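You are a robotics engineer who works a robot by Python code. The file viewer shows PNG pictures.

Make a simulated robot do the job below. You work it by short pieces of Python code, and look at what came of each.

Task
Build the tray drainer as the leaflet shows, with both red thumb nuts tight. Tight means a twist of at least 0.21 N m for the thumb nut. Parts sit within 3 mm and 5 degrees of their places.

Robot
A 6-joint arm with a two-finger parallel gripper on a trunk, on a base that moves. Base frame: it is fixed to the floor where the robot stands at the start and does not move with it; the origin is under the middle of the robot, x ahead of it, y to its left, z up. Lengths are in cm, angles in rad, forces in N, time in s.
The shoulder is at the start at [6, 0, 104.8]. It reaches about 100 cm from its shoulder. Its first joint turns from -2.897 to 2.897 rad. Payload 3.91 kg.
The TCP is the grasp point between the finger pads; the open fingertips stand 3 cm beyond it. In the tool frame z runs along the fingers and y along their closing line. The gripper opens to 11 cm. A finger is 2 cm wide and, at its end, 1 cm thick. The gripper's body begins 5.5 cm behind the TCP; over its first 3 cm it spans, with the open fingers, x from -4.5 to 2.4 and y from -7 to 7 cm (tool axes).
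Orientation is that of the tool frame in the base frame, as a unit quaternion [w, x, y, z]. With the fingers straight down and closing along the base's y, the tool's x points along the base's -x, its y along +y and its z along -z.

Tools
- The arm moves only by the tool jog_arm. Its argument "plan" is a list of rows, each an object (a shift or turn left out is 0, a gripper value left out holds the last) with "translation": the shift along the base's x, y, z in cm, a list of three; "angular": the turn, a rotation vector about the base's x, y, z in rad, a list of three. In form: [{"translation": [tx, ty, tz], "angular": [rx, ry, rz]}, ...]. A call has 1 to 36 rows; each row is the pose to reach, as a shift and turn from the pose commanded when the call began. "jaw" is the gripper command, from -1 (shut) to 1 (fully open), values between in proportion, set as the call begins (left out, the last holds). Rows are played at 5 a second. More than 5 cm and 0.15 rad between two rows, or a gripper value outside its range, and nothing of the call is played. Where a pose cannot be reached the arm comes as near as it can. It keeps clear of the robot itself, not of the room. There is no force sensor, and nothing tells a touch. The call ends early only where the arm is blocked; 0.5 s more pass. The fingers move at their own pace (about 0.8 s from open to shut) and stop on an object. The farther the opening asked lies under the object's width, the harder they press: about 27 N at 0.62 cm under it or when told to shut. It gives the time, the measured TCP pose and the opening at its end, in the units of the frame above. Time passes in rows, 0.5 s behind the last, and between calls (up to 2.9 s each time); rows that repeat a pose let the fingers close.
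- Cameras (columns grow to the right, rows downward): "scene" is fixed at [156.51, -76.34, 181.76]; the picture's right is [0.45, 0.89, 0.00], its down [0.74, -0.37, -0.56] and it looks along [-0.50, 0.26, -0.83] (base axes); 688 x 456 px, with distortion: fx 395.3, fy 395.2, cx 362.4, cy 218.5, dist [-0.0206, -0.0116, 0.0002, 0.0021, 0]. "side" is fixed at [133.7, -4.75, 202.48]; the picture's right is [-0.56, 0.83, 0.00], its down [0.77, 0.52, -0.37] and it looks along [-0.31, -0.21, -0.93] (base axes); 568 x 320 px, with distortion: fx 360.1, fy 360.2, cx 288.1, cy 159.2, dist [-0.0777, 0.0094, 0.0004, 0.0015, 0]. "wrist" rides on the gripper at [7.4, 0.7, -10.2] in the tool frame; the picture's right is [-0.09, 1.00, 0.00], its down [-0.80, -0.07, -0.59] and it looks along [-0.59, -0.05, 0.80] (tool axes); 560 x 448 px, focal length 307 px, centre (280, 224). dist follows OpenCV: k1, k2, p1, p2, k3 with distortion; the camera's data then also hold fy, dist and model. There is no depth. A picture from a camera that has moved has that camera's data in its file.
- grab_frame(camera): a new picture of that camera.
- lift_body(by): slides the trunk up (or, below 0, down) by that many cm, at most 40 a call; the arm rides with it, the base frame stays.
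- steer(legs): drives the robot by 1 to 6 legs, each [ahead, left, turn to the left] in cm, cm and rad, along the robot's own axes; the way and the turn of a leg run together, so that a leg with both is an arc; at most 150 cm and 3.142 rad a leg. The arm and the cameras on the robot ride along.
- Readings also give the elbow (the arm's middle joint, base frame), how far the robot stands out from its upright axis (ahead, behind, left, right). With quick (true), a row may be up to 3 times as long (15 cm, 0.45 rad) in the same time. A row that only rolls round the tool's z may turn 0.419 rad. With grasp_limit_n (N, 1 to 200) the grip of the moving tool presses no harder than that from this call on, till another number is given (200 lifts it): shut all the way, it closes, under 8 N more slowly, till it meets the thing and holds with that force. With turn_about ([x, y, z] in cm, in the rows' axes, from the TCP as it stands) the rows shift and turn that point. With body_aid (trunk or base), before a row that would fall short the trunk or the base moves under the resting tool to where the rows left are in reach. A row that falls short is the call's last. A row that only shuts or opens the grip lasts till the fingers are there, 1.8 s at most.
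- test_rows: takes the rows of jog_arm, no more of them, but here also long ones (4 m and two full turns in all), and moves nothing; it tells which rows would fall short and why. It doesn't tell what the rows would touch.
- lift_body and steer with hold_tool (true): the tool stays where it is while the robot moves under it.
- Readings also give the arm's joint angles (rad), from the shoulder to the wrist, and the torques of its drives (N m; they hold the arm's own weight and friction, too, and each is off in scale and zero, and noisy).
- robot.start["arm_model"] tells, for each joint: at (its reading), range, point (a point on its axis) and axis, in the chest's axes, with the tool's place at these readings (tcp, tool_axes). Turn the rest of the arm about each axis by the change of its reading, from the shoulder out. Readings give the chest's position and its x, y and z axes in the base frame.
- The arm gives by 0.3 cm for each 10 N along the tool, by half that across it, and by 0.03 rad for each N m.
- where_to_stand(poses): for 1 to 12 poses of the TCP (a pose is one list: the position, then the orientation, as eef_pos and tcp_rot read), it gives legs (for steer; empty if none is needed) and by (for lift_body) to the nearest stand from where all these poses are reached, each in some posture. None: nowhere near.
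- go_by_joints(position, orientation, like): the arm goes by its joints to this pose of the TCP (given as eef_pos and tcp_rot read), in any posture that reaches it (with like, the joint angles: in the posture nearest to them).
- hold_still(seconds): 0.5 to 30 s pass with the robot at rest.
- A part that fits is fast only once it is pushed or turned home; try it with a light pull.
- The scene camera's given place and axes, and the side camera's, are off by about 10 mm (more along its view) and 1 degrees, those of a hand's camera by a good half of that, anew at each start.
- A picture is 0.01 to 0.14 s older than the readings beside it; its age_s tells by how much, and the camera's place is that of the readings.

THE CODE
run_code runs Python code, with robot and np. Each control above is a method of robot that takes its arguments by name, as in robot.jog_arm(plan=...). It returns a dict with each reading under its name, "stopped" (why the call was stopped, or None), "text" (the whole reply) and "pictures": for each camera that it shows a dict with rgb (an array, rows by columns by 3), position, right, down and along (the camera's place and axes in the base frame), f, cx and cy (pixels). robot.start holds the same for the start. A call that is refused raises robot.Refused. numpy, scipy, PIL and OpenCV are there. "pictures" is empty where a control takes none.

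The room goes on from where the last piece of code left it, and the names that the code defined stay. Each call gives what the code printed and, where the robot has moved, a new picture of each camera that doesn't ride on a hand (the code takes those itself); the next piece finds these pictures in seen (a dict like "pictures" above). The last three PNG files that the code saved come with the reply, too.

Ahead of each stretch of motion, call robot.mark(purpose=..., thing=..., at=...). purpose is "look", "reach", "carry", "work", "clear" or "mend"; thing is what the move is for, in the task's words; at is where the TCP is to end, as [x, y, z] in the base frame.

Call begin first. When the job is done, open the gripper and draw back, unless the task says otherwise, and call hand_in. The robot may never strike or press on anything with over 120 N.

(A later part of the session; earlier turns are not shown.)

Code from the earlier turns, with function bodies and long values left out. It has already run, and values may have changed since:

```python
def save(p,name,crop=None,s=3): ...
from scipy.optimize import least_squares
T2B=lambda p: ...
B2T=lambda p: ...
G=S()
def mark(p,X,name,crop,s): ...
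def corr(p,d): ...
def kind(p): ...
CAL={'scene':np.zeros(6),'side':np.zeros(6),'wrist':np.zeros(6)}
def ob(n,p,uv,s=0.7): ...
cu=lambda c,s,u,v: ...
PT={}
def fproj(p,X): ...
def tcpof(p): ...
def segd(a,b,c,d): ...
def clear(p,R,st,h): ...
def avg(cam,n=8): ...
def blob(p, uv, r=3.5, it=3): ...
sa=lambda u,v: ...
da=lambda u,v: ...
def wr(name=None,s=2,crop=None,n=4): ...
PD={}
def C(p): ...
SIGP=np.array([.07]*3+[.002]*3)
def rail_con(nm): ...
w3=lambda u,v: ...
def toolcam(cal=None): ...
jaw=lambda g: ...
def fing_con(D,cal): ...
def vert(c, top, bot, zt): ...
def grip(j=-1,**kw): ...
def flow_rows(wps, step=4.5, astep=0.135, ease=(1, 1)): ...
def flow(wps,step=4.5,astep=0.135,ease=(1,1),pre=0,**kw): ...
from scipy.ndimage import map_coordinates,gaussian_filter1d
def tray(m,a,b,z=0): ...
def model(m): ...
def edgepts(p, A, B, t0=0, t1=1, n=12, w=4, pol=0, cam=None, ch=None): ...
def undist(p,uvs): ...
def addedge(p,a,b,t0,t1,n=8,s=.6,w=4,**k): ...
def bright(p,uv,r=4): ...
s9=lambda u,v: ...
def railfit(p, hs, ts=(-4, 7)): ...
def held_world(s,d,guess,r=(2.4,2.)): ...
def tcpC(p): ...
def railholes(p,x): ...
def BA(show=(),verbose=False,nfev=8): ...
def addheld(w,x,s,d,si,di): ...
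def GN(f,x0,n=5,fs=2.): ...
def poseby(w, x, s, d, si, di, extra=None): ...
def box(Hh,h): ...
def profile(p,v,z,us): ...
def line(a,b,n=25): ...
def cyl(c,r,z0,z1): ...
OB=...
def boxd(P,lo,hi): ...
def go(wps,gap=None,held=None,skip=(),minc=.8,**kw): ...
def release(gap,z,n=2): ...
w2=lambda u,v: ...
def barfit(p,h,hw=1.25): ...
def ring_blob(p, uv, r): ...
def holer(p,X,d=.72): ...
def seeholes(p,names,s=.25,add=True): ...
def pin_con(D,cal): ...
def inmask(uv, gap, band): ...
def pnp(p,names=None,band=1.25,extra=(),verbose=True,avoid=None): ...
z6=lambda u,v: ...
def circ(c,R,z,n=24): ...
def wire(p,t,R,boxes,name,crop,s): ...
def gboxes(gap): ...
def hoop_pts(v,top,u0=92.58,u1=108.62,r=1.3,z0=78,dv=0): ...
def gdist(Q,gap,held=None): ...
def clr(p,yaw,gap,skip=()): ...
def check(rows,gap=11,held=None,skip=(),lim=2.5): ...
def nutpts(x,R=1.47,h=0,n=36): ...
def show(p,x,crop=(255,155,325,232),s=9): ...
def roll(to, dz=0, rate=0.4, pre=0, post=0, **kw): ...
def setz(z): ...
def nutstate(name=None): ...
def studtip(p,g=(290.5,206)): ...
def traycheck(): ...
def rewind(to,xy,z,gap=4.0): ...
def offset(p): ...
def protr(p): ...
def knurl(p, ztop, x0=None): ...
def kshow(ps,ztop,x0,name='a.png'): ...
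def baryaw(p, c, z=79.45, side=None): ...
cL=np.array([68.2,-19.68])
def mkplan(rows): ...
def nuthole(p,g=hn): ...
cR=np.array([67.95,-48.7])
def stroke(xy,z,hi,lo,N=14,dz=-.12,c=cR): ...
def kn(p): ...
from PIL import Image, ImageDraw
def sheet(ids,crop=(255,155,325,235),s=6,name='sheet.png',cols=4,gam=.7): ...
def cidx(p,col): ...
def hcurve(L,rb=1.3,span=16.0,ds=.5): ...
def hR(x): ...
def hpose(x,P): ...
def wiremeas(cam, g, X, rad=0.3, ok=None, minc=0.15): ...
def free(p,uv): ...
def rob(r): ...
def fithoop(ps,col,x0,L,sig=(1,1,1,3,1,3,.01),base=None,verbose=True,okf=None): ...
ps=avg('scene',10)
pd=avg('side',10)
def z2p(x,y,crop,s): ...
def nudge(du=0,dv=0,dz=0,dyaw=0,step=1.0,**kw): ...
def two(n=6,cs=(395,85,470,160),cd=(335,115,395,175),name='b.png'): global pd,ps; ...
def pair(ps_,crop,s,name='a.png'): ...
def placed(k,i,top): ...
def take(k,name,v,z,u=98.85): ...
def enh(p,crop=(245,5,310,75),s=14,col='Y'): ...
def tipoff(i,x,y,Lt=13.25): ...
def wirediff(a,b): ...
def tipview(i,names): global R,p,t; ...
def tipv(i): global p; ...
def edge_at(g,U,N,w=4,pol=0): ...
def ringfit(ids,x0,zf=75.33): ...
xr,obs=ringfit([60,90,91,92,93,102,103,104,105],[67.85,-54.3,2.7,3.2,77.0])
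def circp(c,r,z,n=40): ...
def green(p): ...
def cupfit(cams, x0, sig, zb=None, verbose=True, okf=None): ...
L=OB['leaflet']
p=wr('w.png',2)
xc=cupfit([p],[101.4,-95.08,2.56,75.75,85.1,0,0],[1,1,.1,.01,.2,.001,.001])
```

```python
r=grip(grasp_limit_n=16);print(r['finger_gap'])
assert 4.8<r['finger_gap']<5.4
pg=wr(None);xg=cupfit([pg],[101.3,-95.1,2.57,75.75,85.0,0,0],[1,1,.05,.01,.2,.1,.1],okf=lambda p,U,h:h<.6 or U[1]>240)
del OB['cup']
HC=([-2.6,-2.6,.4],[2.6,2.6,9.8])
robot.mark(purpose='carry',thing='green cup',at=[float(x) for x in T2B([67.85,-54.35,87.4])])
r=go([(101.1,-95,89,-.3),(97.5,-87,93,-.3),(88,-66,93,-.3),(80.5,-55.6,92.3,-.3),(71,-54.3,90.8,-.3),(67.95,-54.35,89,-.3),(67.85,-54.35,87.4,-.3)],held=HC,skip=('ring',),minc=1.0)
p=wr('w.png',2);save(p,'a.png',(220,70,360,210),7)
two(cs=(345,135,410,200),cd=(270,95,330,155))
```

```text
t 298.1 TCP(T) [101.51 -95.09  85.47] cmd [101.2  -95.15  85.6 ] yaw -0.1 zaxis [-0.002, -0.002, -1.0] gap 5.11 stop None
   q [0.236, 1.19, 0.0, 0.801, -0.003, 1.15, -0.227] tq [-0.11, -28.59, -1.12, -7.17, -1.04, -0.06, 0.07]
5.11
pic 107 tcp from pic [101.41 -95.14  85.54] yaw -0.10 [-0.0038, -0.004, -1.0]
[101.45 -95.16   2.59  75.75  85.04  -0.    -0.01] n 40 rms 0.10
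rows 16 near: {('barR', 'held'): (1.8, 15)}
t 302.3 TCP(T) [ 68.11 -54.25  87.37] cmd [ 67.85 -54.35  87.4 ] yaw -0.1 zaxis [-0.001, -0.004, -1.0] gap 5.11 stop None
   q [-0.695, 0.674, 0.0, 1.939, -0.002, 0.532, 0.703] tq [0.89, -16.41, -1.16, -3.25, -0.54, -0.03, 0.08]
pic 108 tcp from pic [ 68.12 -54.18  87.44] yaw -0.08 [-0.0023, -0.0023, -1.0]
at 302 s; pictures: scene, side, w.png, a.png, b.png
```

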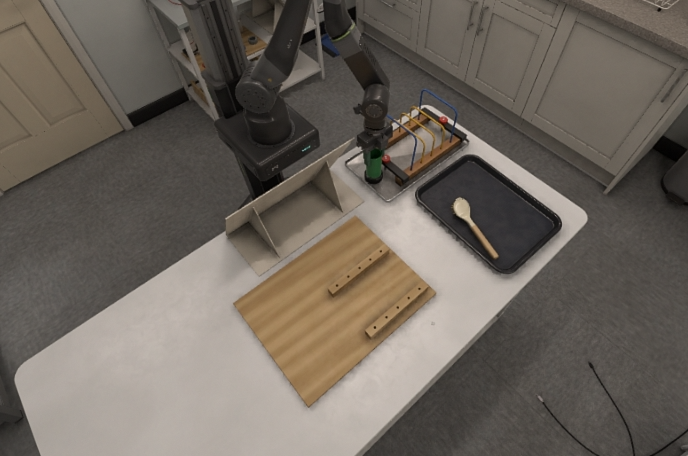

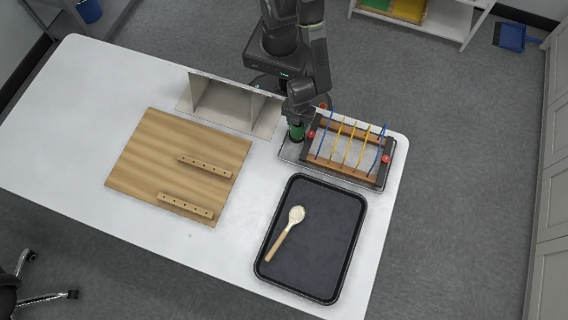

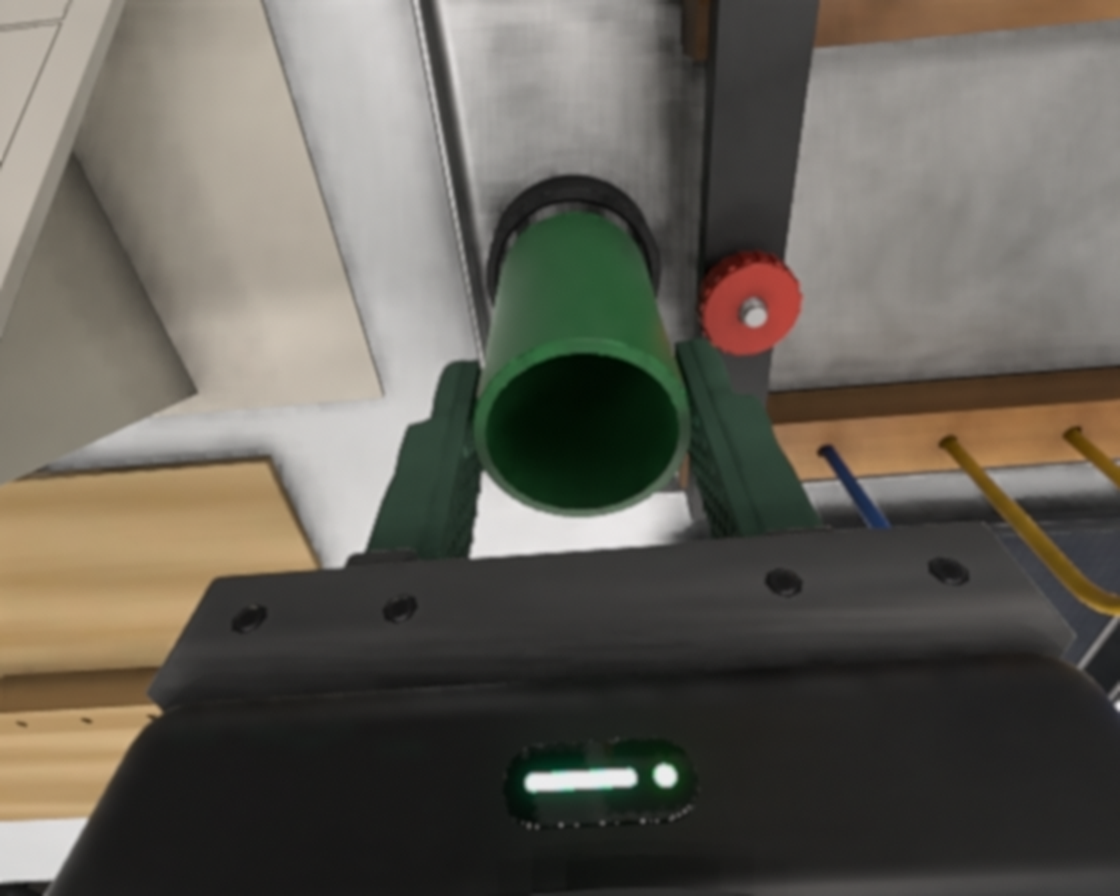

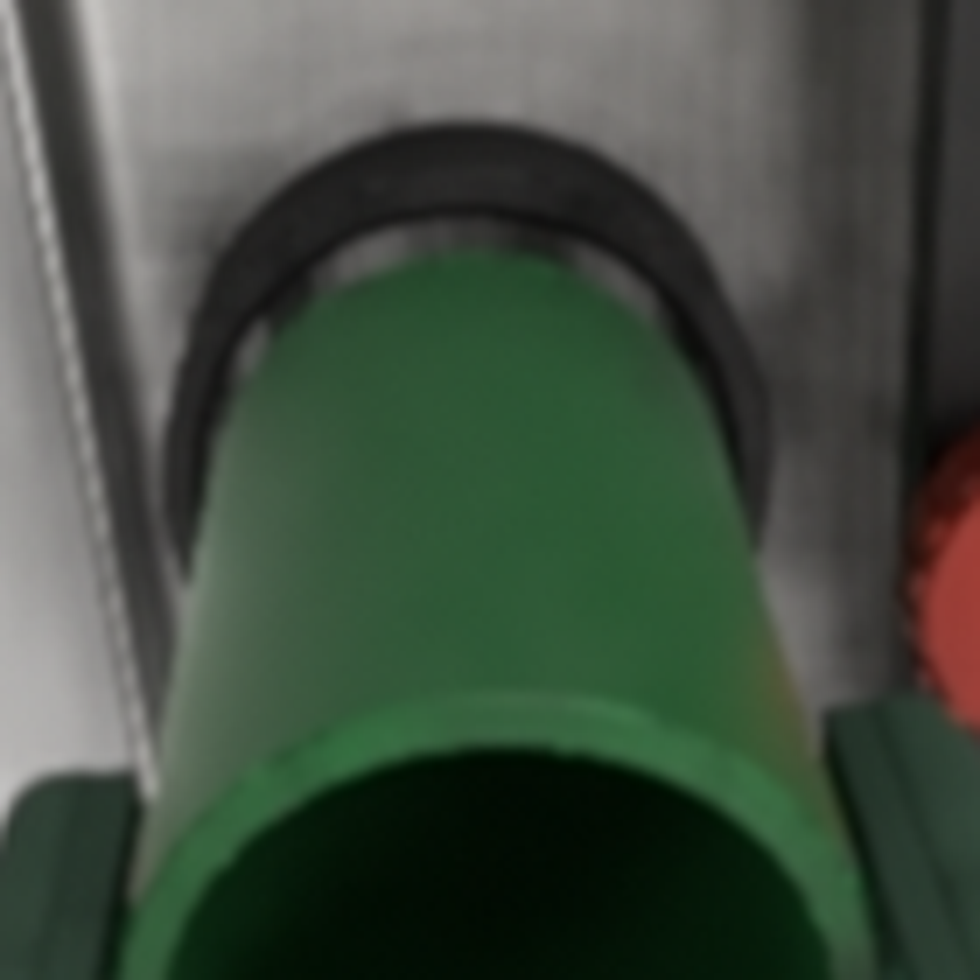

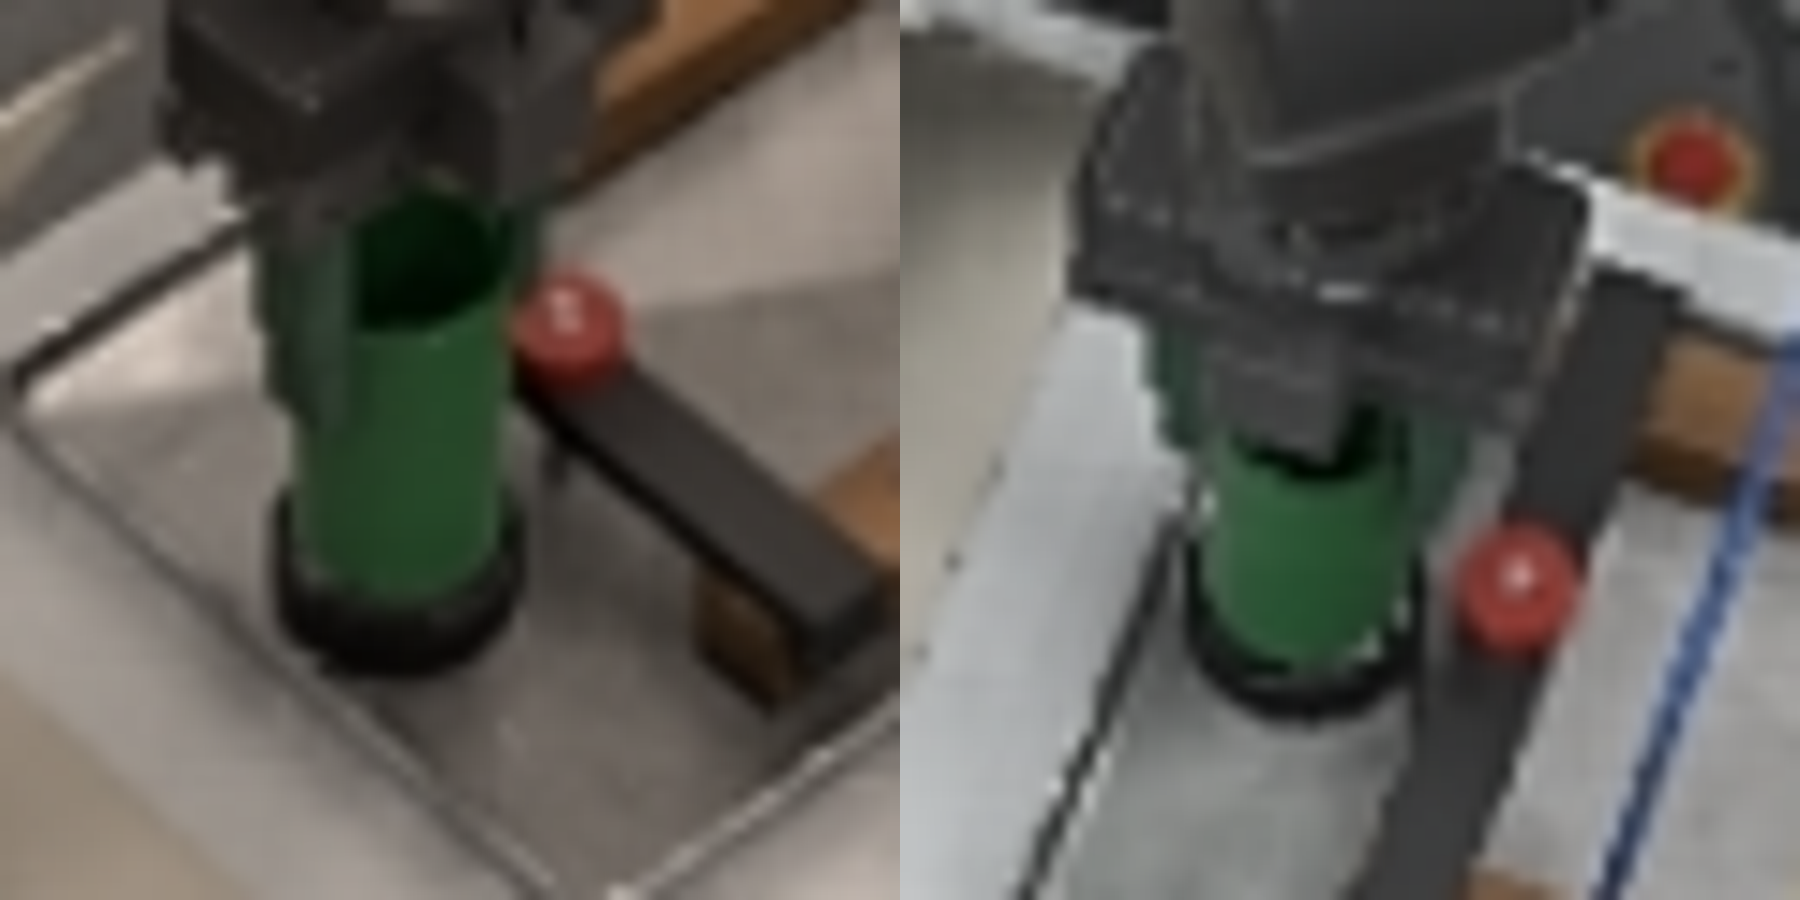

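```python
t=B2T(tcpC(p)[0]);zb=t[2]-9.77
xq=cupfit([p],[t[0],t[1],2.59,zb,zb+9.29,0,0],[1,1,.02,.01,.1,.15,.15],okf=lambda p,U,h:h<.6 or U[1]>240)
cam=C(p);g=p['rgb'].astype('f4').mean(-1)
obs=[];y0=np.array([68.05,-54.22])
for a in np.radians(np.arange(110,251,5)):
    for r_,z_,pol in((2.72,77.0,-1),(3.18,75.33,1)):
        f=lambda y,a=a,r_=r_,z_=z_:fproj(cam,T2B([y[0]+r_*np.cos(a),y[1]+r_*np.sin(a),z_]))
        U=f(y0);T=f(y0,a+.02)-U;N=np.array([T[1],-T[0]]);N/=np.linalg.norm(N)
        if N@(U-fproj(cam,T2B([y0[0],y0[1],z_])))<0: N=-N
        m=edge_at(g,U,N,3.5,pol)
        if m is not None and m[1]>10 and np.isfinite(m[0]).all(): obs.append((f,m[0],N,pol))
for sel in((-1,),(1,),(-1,1)):
    s=least_squares(lambda y:rob(np.array([(f(y)-U)@N for f,U,N,pol in obs if pol in sel])/.3),y0);print(sel,s.x,len(s.fun),'foot to ring',s.x-(xq[:2]+xq[5:7]))
```

```text
[ 68.14 -54.18   2.59  77.67  86.95   0.    -0.01] n 39 rms 0.24
(-1,) [ 68.14 -54.2 ] 24 foot to ring [ 0.   -0.01]
(1,) [ 68.09 -54.19] 29 foot to ring [-0.05 -0.  ]
(-1, 1) [ 68.11 -54.2 ] 53 foot to ring [-0.03 -0.  ]
at 302 s; pictures: none, as the robot has not moved
```

```python
pa=p;tq0=-16.4
r=nudge(-.02,0,-1.3,step=.45)
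p=wr(None);print('load',r['joint torques'][1]-tq0)
if r['joint torques'][1]-tq0<1.4:
    robot.mark(purpose='carry',thing='green cup',at=[float(x) for x in T2B([67.83,-54.35,84.85])])
    r=nudge(0,0,-1.25,step=.45)
    p=wr(None);print('load',r['joint torques'][1]-tq0)
pair([pa,p],(220,70,360,270),5)
two(cs=(345,135,410,200),cd=(270,95,330,155))
```

```text
t 303.2 TCP(T) [ 68.02 -54.13  86.13] cmd [ 67.83 -54.35  86.1 ] yaw -0.1 zaxis [-0.001, -0.004, -1.0] gap 5.11 stop None
   q [-0.696, 0.707, 0.0, 1.944, -0.003, 0.492, 0.707] tq [0.36, -17.32, -0.93, -2.53, -0.51, -0.03, 0.06]
pic 109 tcp from pic [ 67.87 -54.22  86.11] yaw -0.11 [-0.0033, -0.005, -1.0]
load -0.9200000000000017
t 304.1 TCP(T) [ 67.94 -54.18  84.9 ] cmd [ 67.83 -54.35  84.85] yaw -0.1 zaxis [-0.0, -0.002, -1.0] gap 5.11 stop None
   q [-0.696, 0.737, 0.0, 1.95, -0.002, 0.457, 0.705] tq [0.79, -14.2, -0.91, -1.62, -0.17, 0.38, 0.02]
pic 110 tcp from pic [ 67.82 -54.26  85.  ] yaw -0.10 [-0.0009, -0.0029, -1.0]
load 2.1999999999999993
at 304 s; pictures: scene, side, a.png, b.png
```

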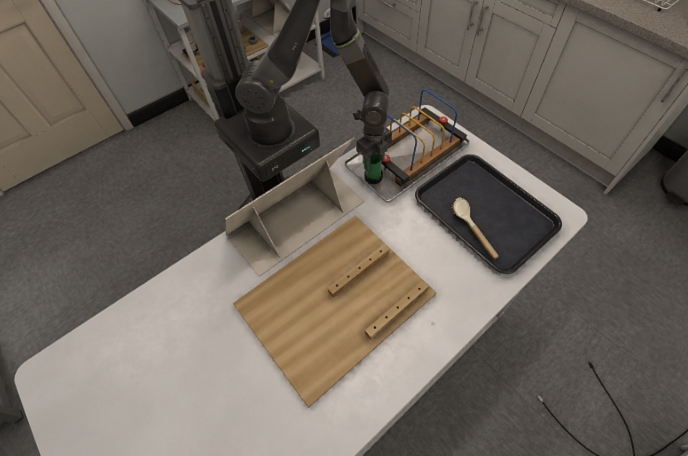

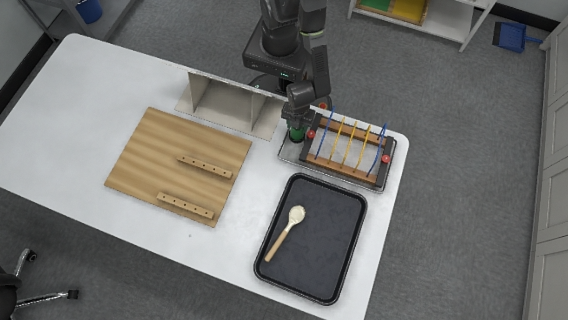

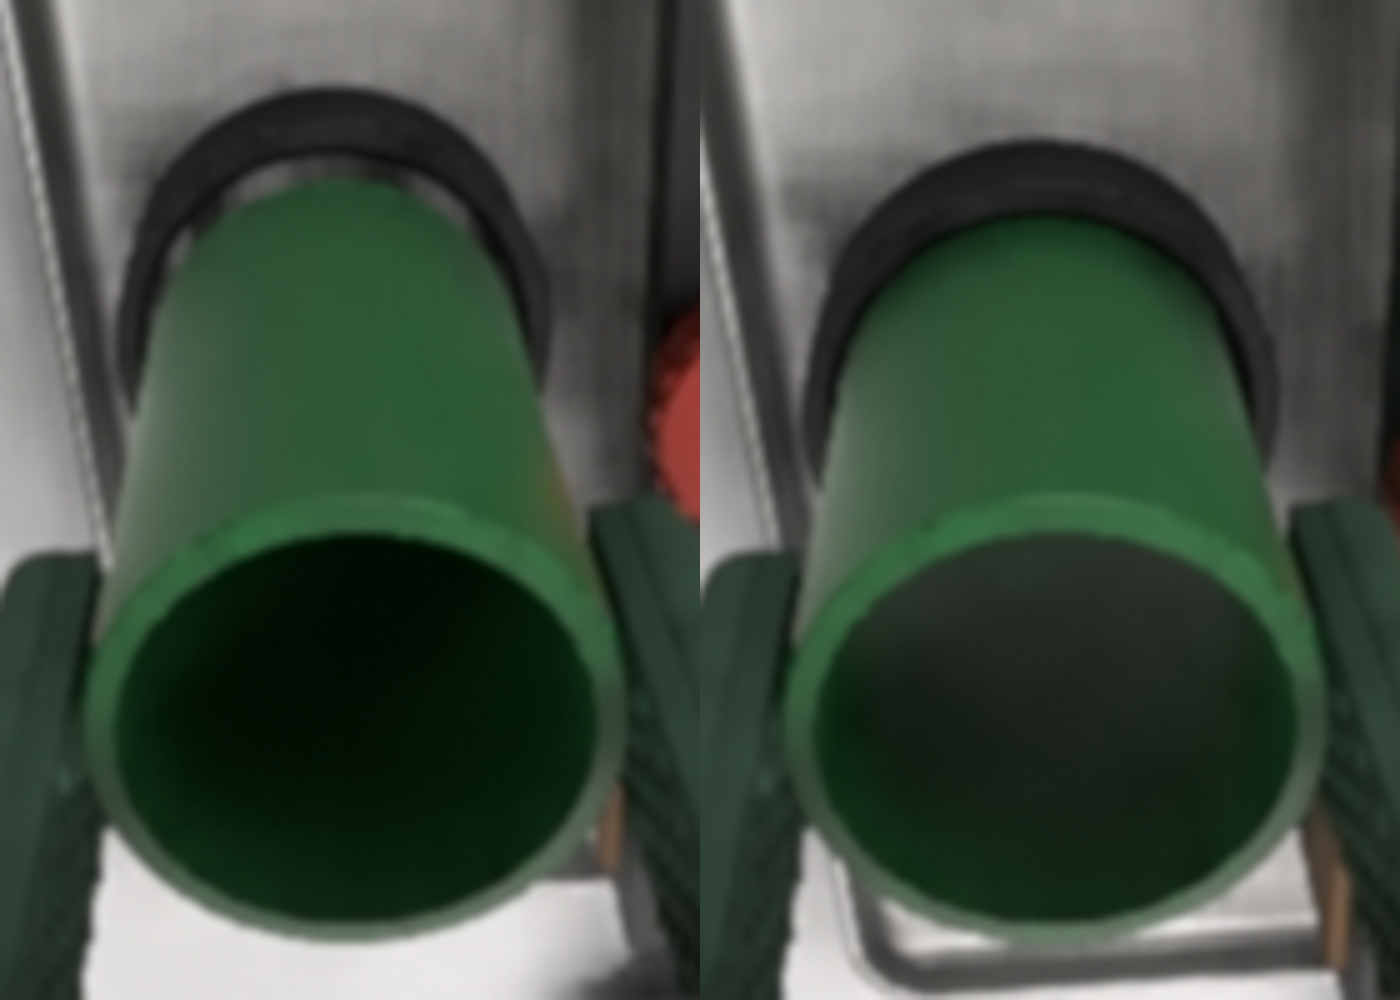

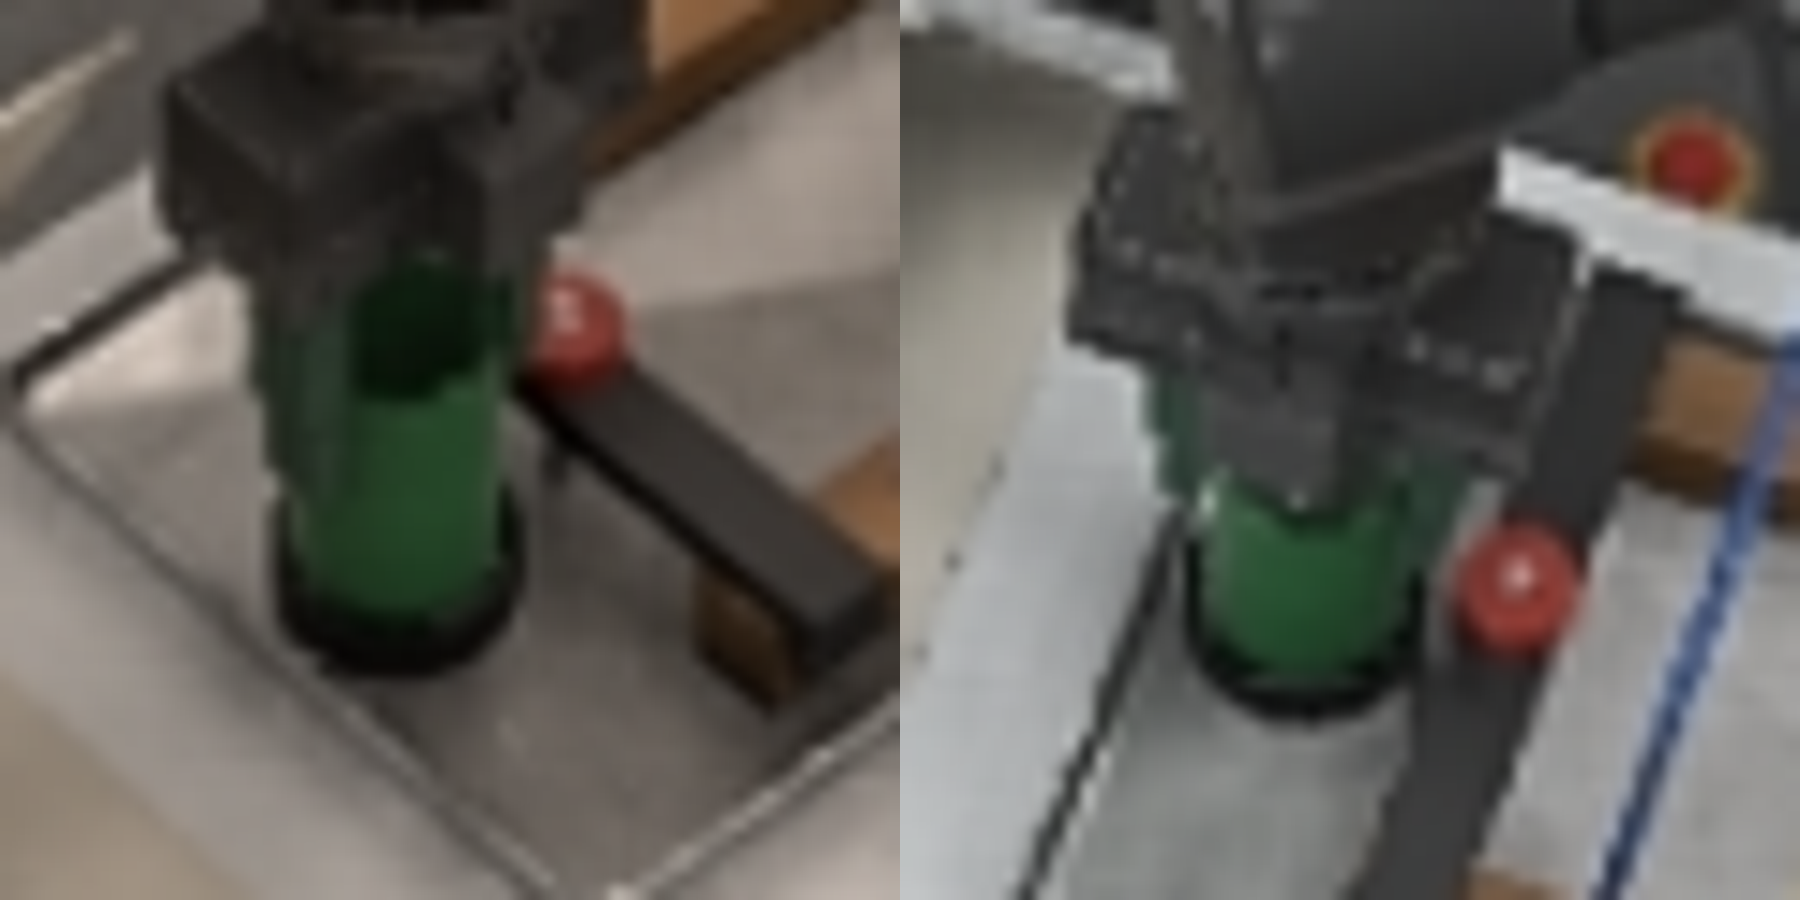

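```python
OB['cup']=cyl((67.94,-54.24),2.6,75.33,84.6)
robot.mark(purpose='clear',thing='green cup',at=[float(x) for x in T2B([65,-45,110])])
r=go([(67.85,-54.35,90,-.3)],gap=6.8,jaw=jaw(6.8),pre=3,minc=.5,skip=('ring',),ease=(1,0),step=3)
r=go([(67.7,-54,99,-.3),(66.5,-50.5,106,-.3),(65,-45,110,-.3)],gap=11,jaw=1,minc=1.5,ease=(0,1))
p=wr('w.png',3,(0,0,560,300),n=8)
two(n=10,cs=(340,75,480,215),cd=(270,85,405,220))
```

```text
rows 3 near: {('studR', 'f1'): (1.7, 0), ('cup', 'f1'): (0.7, 1), ('cup', 'f2'): (0.9, 0), ('cup', 'f1u'): (1.0, 0), ('cup', 'f2u'): (1.1, 0)}
t 306.2 TCP(T) [ 67.82 -54.37  89.86] cmd [ 67.85 -54.35  90.  ] yaw -0.1 zaxis [-0.0, -0.002, -1.0] gap 6.77 stop None
   q [-0.693, 0.604, 0.0, 1.939, -0.002, 0.599, 0.703] tq [0.64, -14.81, -1.12, -3.42, -0.58, 0.14, 0.02]
rows 6 near: {('leaflet', 'f2u'): (1.8, 0), ('leaflet', 'body'): (1.8, 0), ('leaflet', 'f2'): (2.5, 1)}
t 307.9 TCP(T) [ 64.94 -44.85 109.84] cmd [ 65. -45. 110.] yaw -0.1 zaxis [0.004, -0.002, -1.0] gap 10.95 stop None
   q [-0.925, 0.297, 0.0, 1.625, -0.003, 1.216, 0.932] tq [0.67, -11.89, -1.37, -7.78, -0.91, -0.09, 0.03]
pic 111 tcp from pic [ 64.84 -44.85 109.84] yaw -0.05 [0.0031, -0.0006, -1.0]
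at 308 s; pictures: scene, side, w.png, b.png
```

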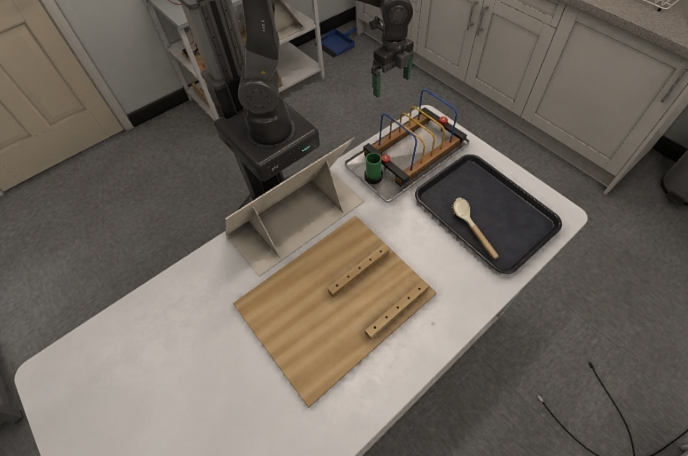

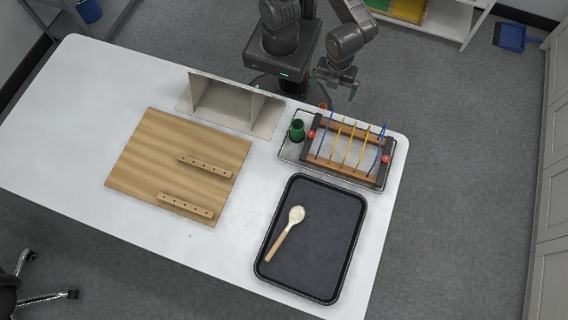

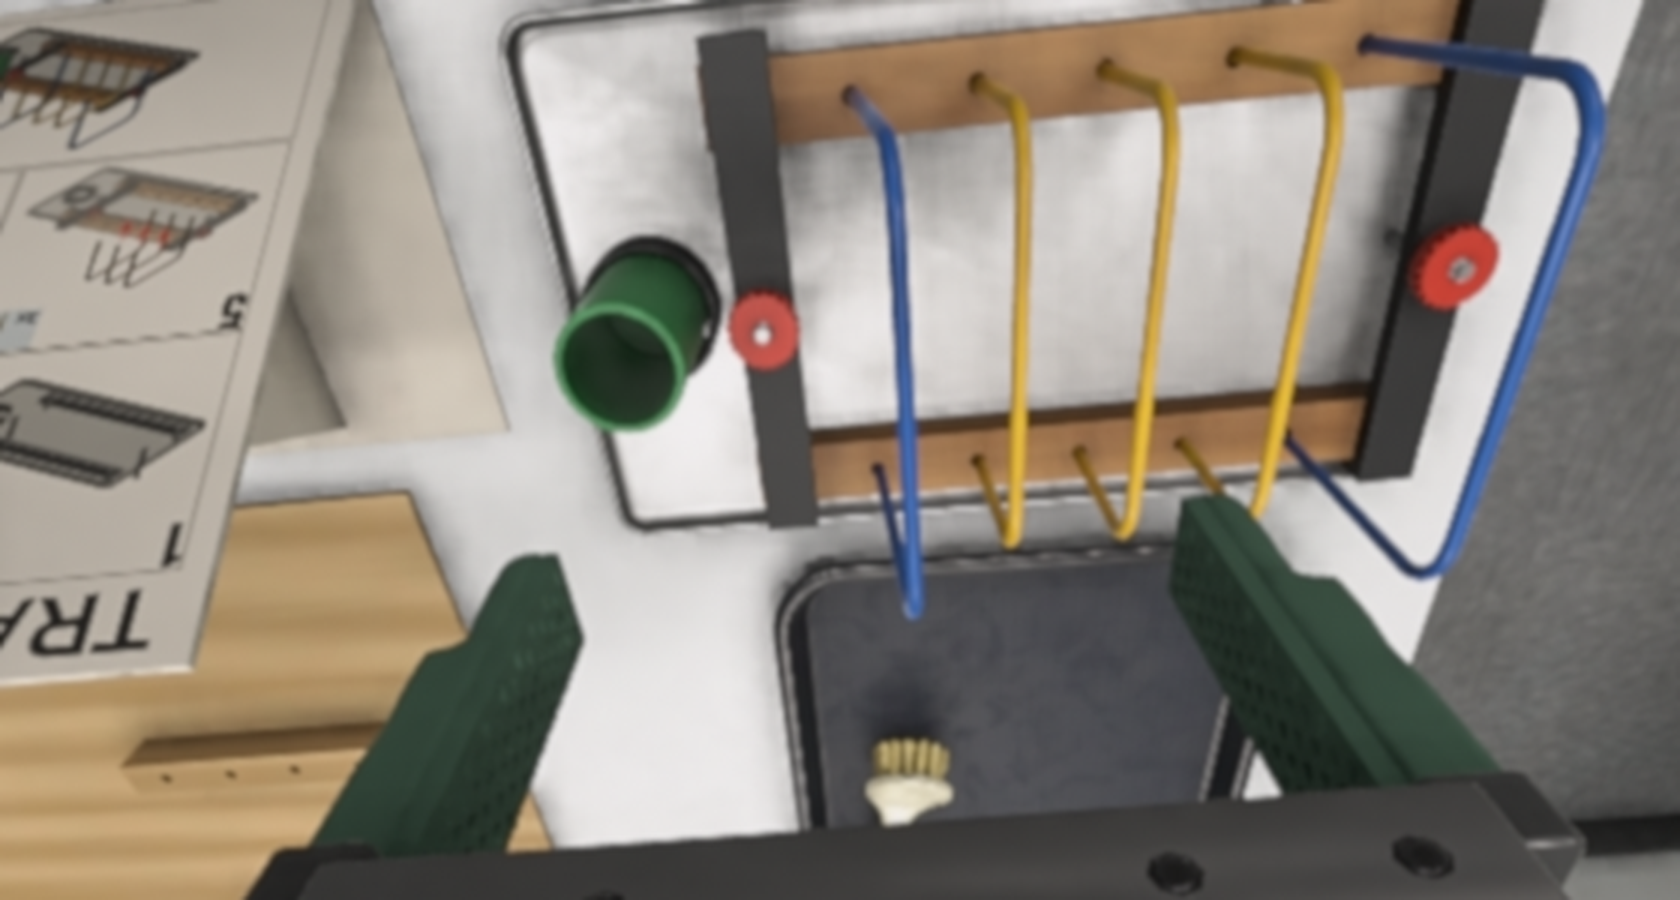

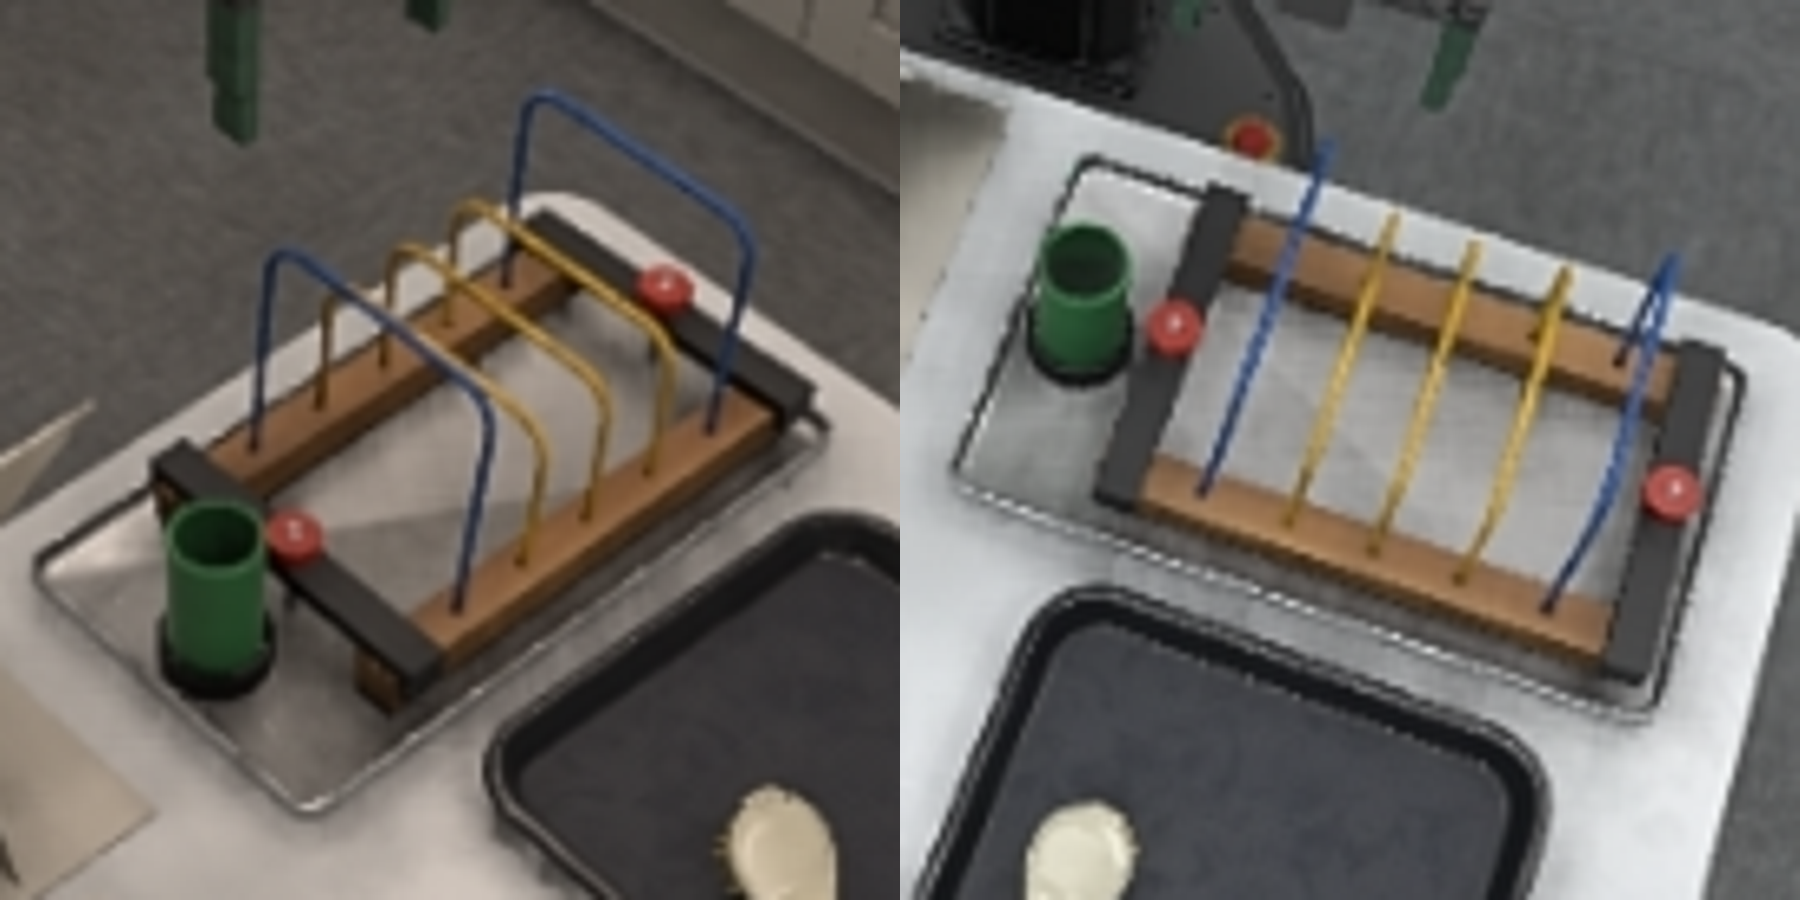

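```python
pf=p
# register the hand picture on the feet of the hoops and the studs
names=['N2','N3','N4','N5','N6','F2','F3','F4','F5']
uv3=dict(N2=(851,95),N3=(978,82),N4=(1106,69),N5=(1236,56),N6=(1368,43),F2=(878,467),F3=(978,460),F4=(1079,452),F5=(1180,444))
U=np.array([z2p(*uv3[n],(0,0),3) for n in names]);X=T2B([PT[n] for n in names])
s=least_squares(lambda dl:np.r_[dl/SIGP,((fproj(corr(corr(pf,dl),CAL['wrist']),X)-U)/.5).ravel()],np.zeros(6));PD[id(pf)]=s.x;print('resid',np.round(s.fun[6:]*.5,1))
for i,col,top in((2,'B',92.85),(3,'Y',87.85),(4,'Y',87.85),(5,'Y',87.85),(6,'B',92.85)):
    c=(PT['N%d'%i]+PT['F%d'%i])/2
    x,_=fithoop([pf,ps,pd],col,[c[0],c[1],top,-.25,0,0,2.2],top-78.8,sig=(.1,.3,.5,.3,1,2,.01))
    print('   top off',np.round(x[:2]-c[:2],2))
baryaw(pf,cR);baryaw(pf,cL)
xq=cupfit([pf,ps,pd],[67.94,-54.24,2.59,77.0,84.6,0,0],[1,1,.02,.01,.3,.2,.2],okf=lambda p,U,h:h>.1)
# anything else moved? compare with the start picture
a=robot.start['pictures']['scene']['rgb'];im=Image.new('RGB',(1376,456));im.paste(Image.fromarray(a),(0,0));im.paste(Image.fromarray(ps['rgb']),(688,0));im.save('a.png')
```

```text
resid [ 0.4 -0.2  0.1 -0.1  0.1 -0.1 -0.1 -0.1 -0.4 -0.3 -0.1  0.6 -0.1  0.3 -0.1  0.2  0.2 -0. ]
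B centre [ 67.91 -43.37  92.76] yaw,pitch,lean,rb [0.4  1.9  1.19 2.2 ] n [69, 81, 35] rms 0.57 w [0.62, 1.02, 1.06]
   top off [-0.07  0.84]
Y centre [ 68.06 -38.93  87.91] yaw,pitch,lean,rb [0.12 0.14 1.65 2.2 ] n [48, 27, 34] rms 0.53 w [0.51, 1.02, 1.09]
   top off [0.03 0.28]
Y centre [ 68.1  -34.26  87.94] yaw,pitch,lean,rb [-0.16 -0.34 -0.25  2.2 ] n [45, 47, 34] rms 0.18 w [0.53, 1.09, 1.09]
   top off [ 0.04 -0.05]
Y centre [ 68.09 -29.16  87.91] yaw,pitch,lean,rb [-0.16  0.01 -0.35  2.2 ] n [32, 46, 34] rms 0.17 w [0.54, 1.07, 1.09]
   top off [-0.01  0.04]
B centre [ 68.14 -24.51  93.01] yaw,pitch,lean,rb [-0.05  0.07  0.82  2.2 ] n [82, 73, 34] rms 0.22 w [0.57, 1.09, 1.12]
   top off [ 0.01 -0.3 ]
bar yaw -0.3 shift 0.02
bar yaw 1.2 shift 0.04
[ 67.79 -54.22   2.58  77.    84.82  -0.02   0.01] n 132 rms 0.29
at 308 s; pictures: a.png
```

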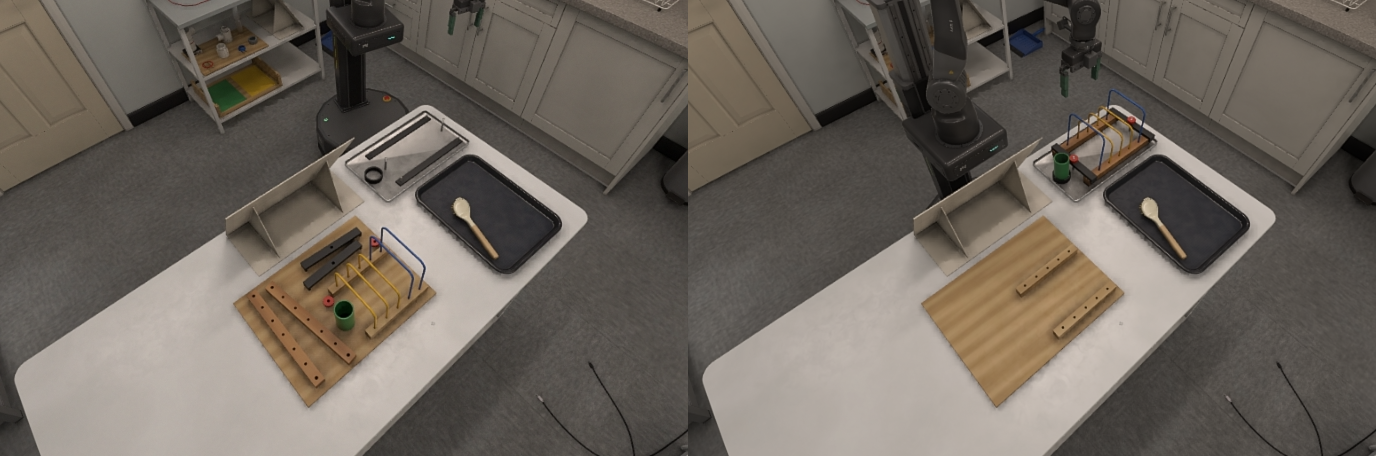

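```python
XX=[]
for i,col,top,l0 in((2,'B',92.9,-3),(3,'Y',87.9,-1.5),(4,'Y',87.9,0),(5,'Y',87.9,0),(6,'B',92.9,1)):
    c=(PT['N%d'%i]+PT['F%d'%i])/2
    for cams in([pf],[pd],[pf,pd]):
        x,X=fithoop(cams,col,[c[0],c[1]-np.radians(l0)*(top-77),top,-.25,0,l0,2.2],top-78.8,sig=(.05,.5,.1,.3,.2,2,.01),base=PT['N%d'%i],verbose=False)
        print(i,'top off',np.round(x[:2]-c[:2],2),'z %.2f'%x[2],np.round(x[3:6],2))
    XX.append(X)
mark(C(pf),T2B(np.concatenate(XX)),'a.png',(260,0,550,220),6);
```

```text
2 top off [-0.03  0.87] z 92.84 [ 0.17 -0.03 -3.12]
2 top off [-0.   0.9] z 92.90 [-0.22  0.02 -3.49]
2 top off [-0.03  0.88] z 92.84 [ 0.16 -0.03 -3.13]
3 top off [-0.01  0.28] z 87.86 [ 0.01  0.04 -1.47]
3 top off [-0.01  0.3 ] z 87.90 [-0.22  0.02 -1.77]
3 top off [-0.01  0.29] z 87.85 [ 0.01  0.04 -1.48]
4 top off [ 0.   -0.06] z 87.94 [-0.23  0.03  0.31]
4 top off [-0.01 -0.03] z 87.90 [-0.22  0.03  0.19]
4 top off [ 0.   -0.05] z 87.92 [-0.22  0.03  0.27]
5 top off [-0.01  0.05] z 87.91 [-0.15  0.01 -0.2 ]
5 top off [-0.01  0.03] z 87.90 [-0.19  0.02 -0.12]
5 top off [-0.01  0.04] z 87.92 [-0.14  0.01 -0.15]
6 top off [ 0.02 -0.29] z 92.99 [-0.2   0.04  1.11]
6 top off [-0.01 -0.33] z 92.90 [-0.13  0.03  1.37]
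6 top off [ 0.01 -0.31] z 93.01 [-0.17  0.03  1.21]
at 308 s; pictures: a.png
```

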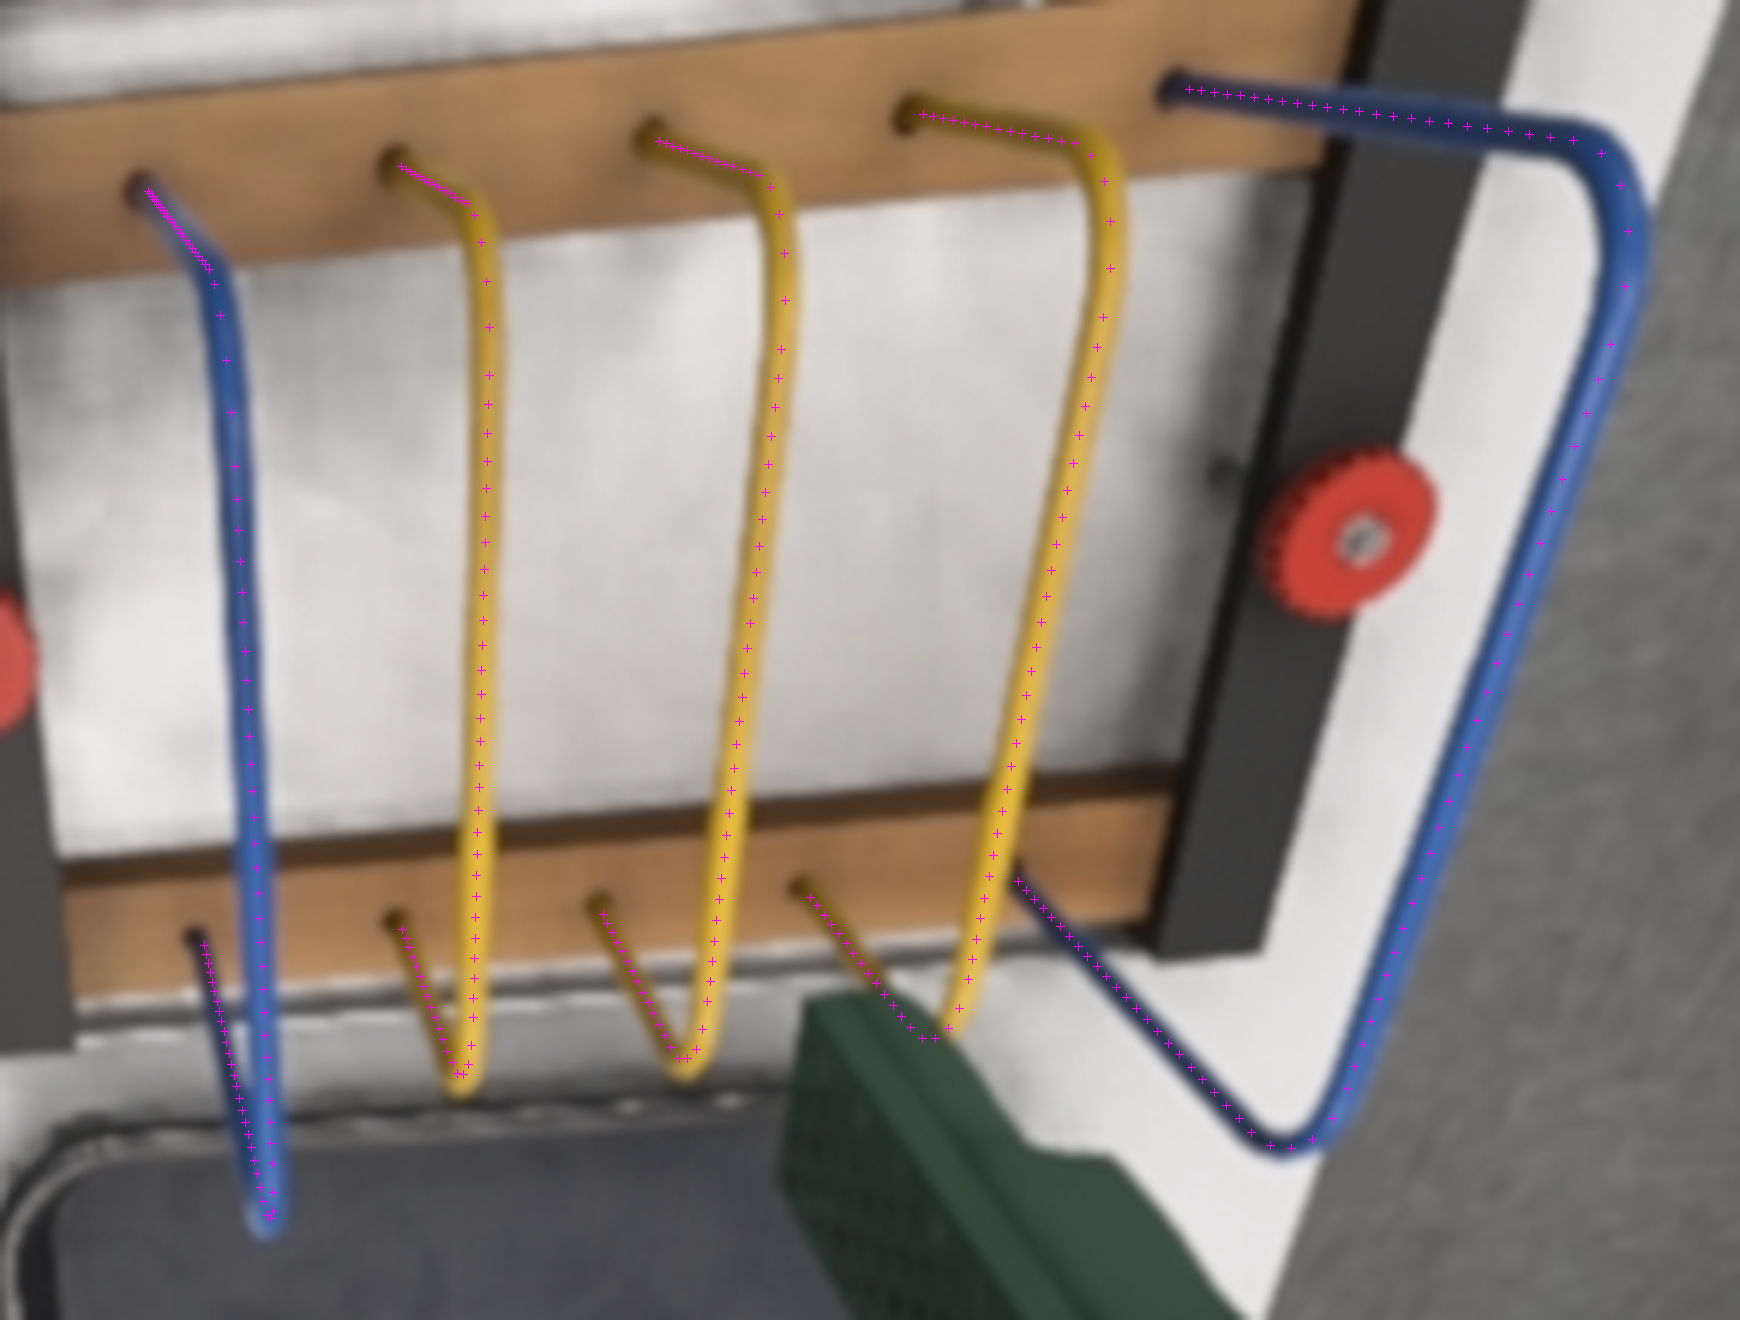

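```python
OB['P2']=hoop_pts(-43.33,92.85,59.97,76.0,r=2.2,dv=0)
robot.mark(purpose='mend',thing='right blue hoop',at=[float(x) for x in T2B([66.3,-44.5,94.6])])
r=go([(66.1,-44.5,100,-.3),(66.3,-44.5,94.6,-.3)],gap=4.8,jaw=jaw(4.8),minc=.6)
r=grip(grasp_limit_n=6)
if r['finger_gap']>.7: r=grip()
tipv(2)
def reg(p):
    # register a hand picture on the feet of the yellow hoops (same look as in picture 105)
    pass
x,_=fithoop([p],'B',[68,-44.4,92.85,-.25,0,.5,2.2],14,sig=(.05,.5,.1,.3,.2,2,.01))
save(p,'w.png',None,2)
two(cs=(360,95,450,185),cd=(300,100,375,175))
x,_=fithoop([pd],'B',[68,-44.4,92.9,-.25,0,.5,2.2],14,sig=(.05,.5,.05,.2,.2,2,.01),base=PT['N2'])
```

```text
rows 5 near: {('P2', 'f1'): (0.9, 4), ('P2', 'f1u'): (1.8, 4)}
t 309.6 TCP(T) [ 66.5  -44.42  94.62] cmd [ 66.3 -44.5  94.6] yaw -0.1 zaxis [0.004, -0.002, -1.0] gap 6.77 stop None
   q [-0.899, 0.567, 0.0, 1.77, -0.005, 0.803, 0.909] tq [-0.33, -15.32, -1.31, -5.64, -0.81, 0.02, 0.09]
t 314.3 TCP(T) [ 66.54 -44.39  94.66] cmd [ 66.3 -44.5  94.6] yaw -0.1 zaxis [-0.001, -0.006, -1.0] gap 0.54 stop None
   q [-0.897, 0.571, 0.0, 1.765, -0.003, 0.812, 0.908] tq [0.76, -14.76, -1.18, -5.57, -0.74, 0.07, -0.09]
pic 112 tcp from pic [ 66.39 -44.4   94.73] yaw 0.03 [-0.0019, -0.006, -1.0]
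B centre [ 68.   -44.44  92.85] yaw,pitch,lean,rb [-0.17  0.   -0.21  2.2 ] n [26] rms 0.15 w [0.55]
B centre [ 67.99 -44.27  92.9 ] yaw,pitch,lean,rb [-0.27  0.05  0.26  2.2 ] n [23] rms 0.31 w [1.1]
at 314 s; pictures: scene, side, a.png, w.png, b.png
```

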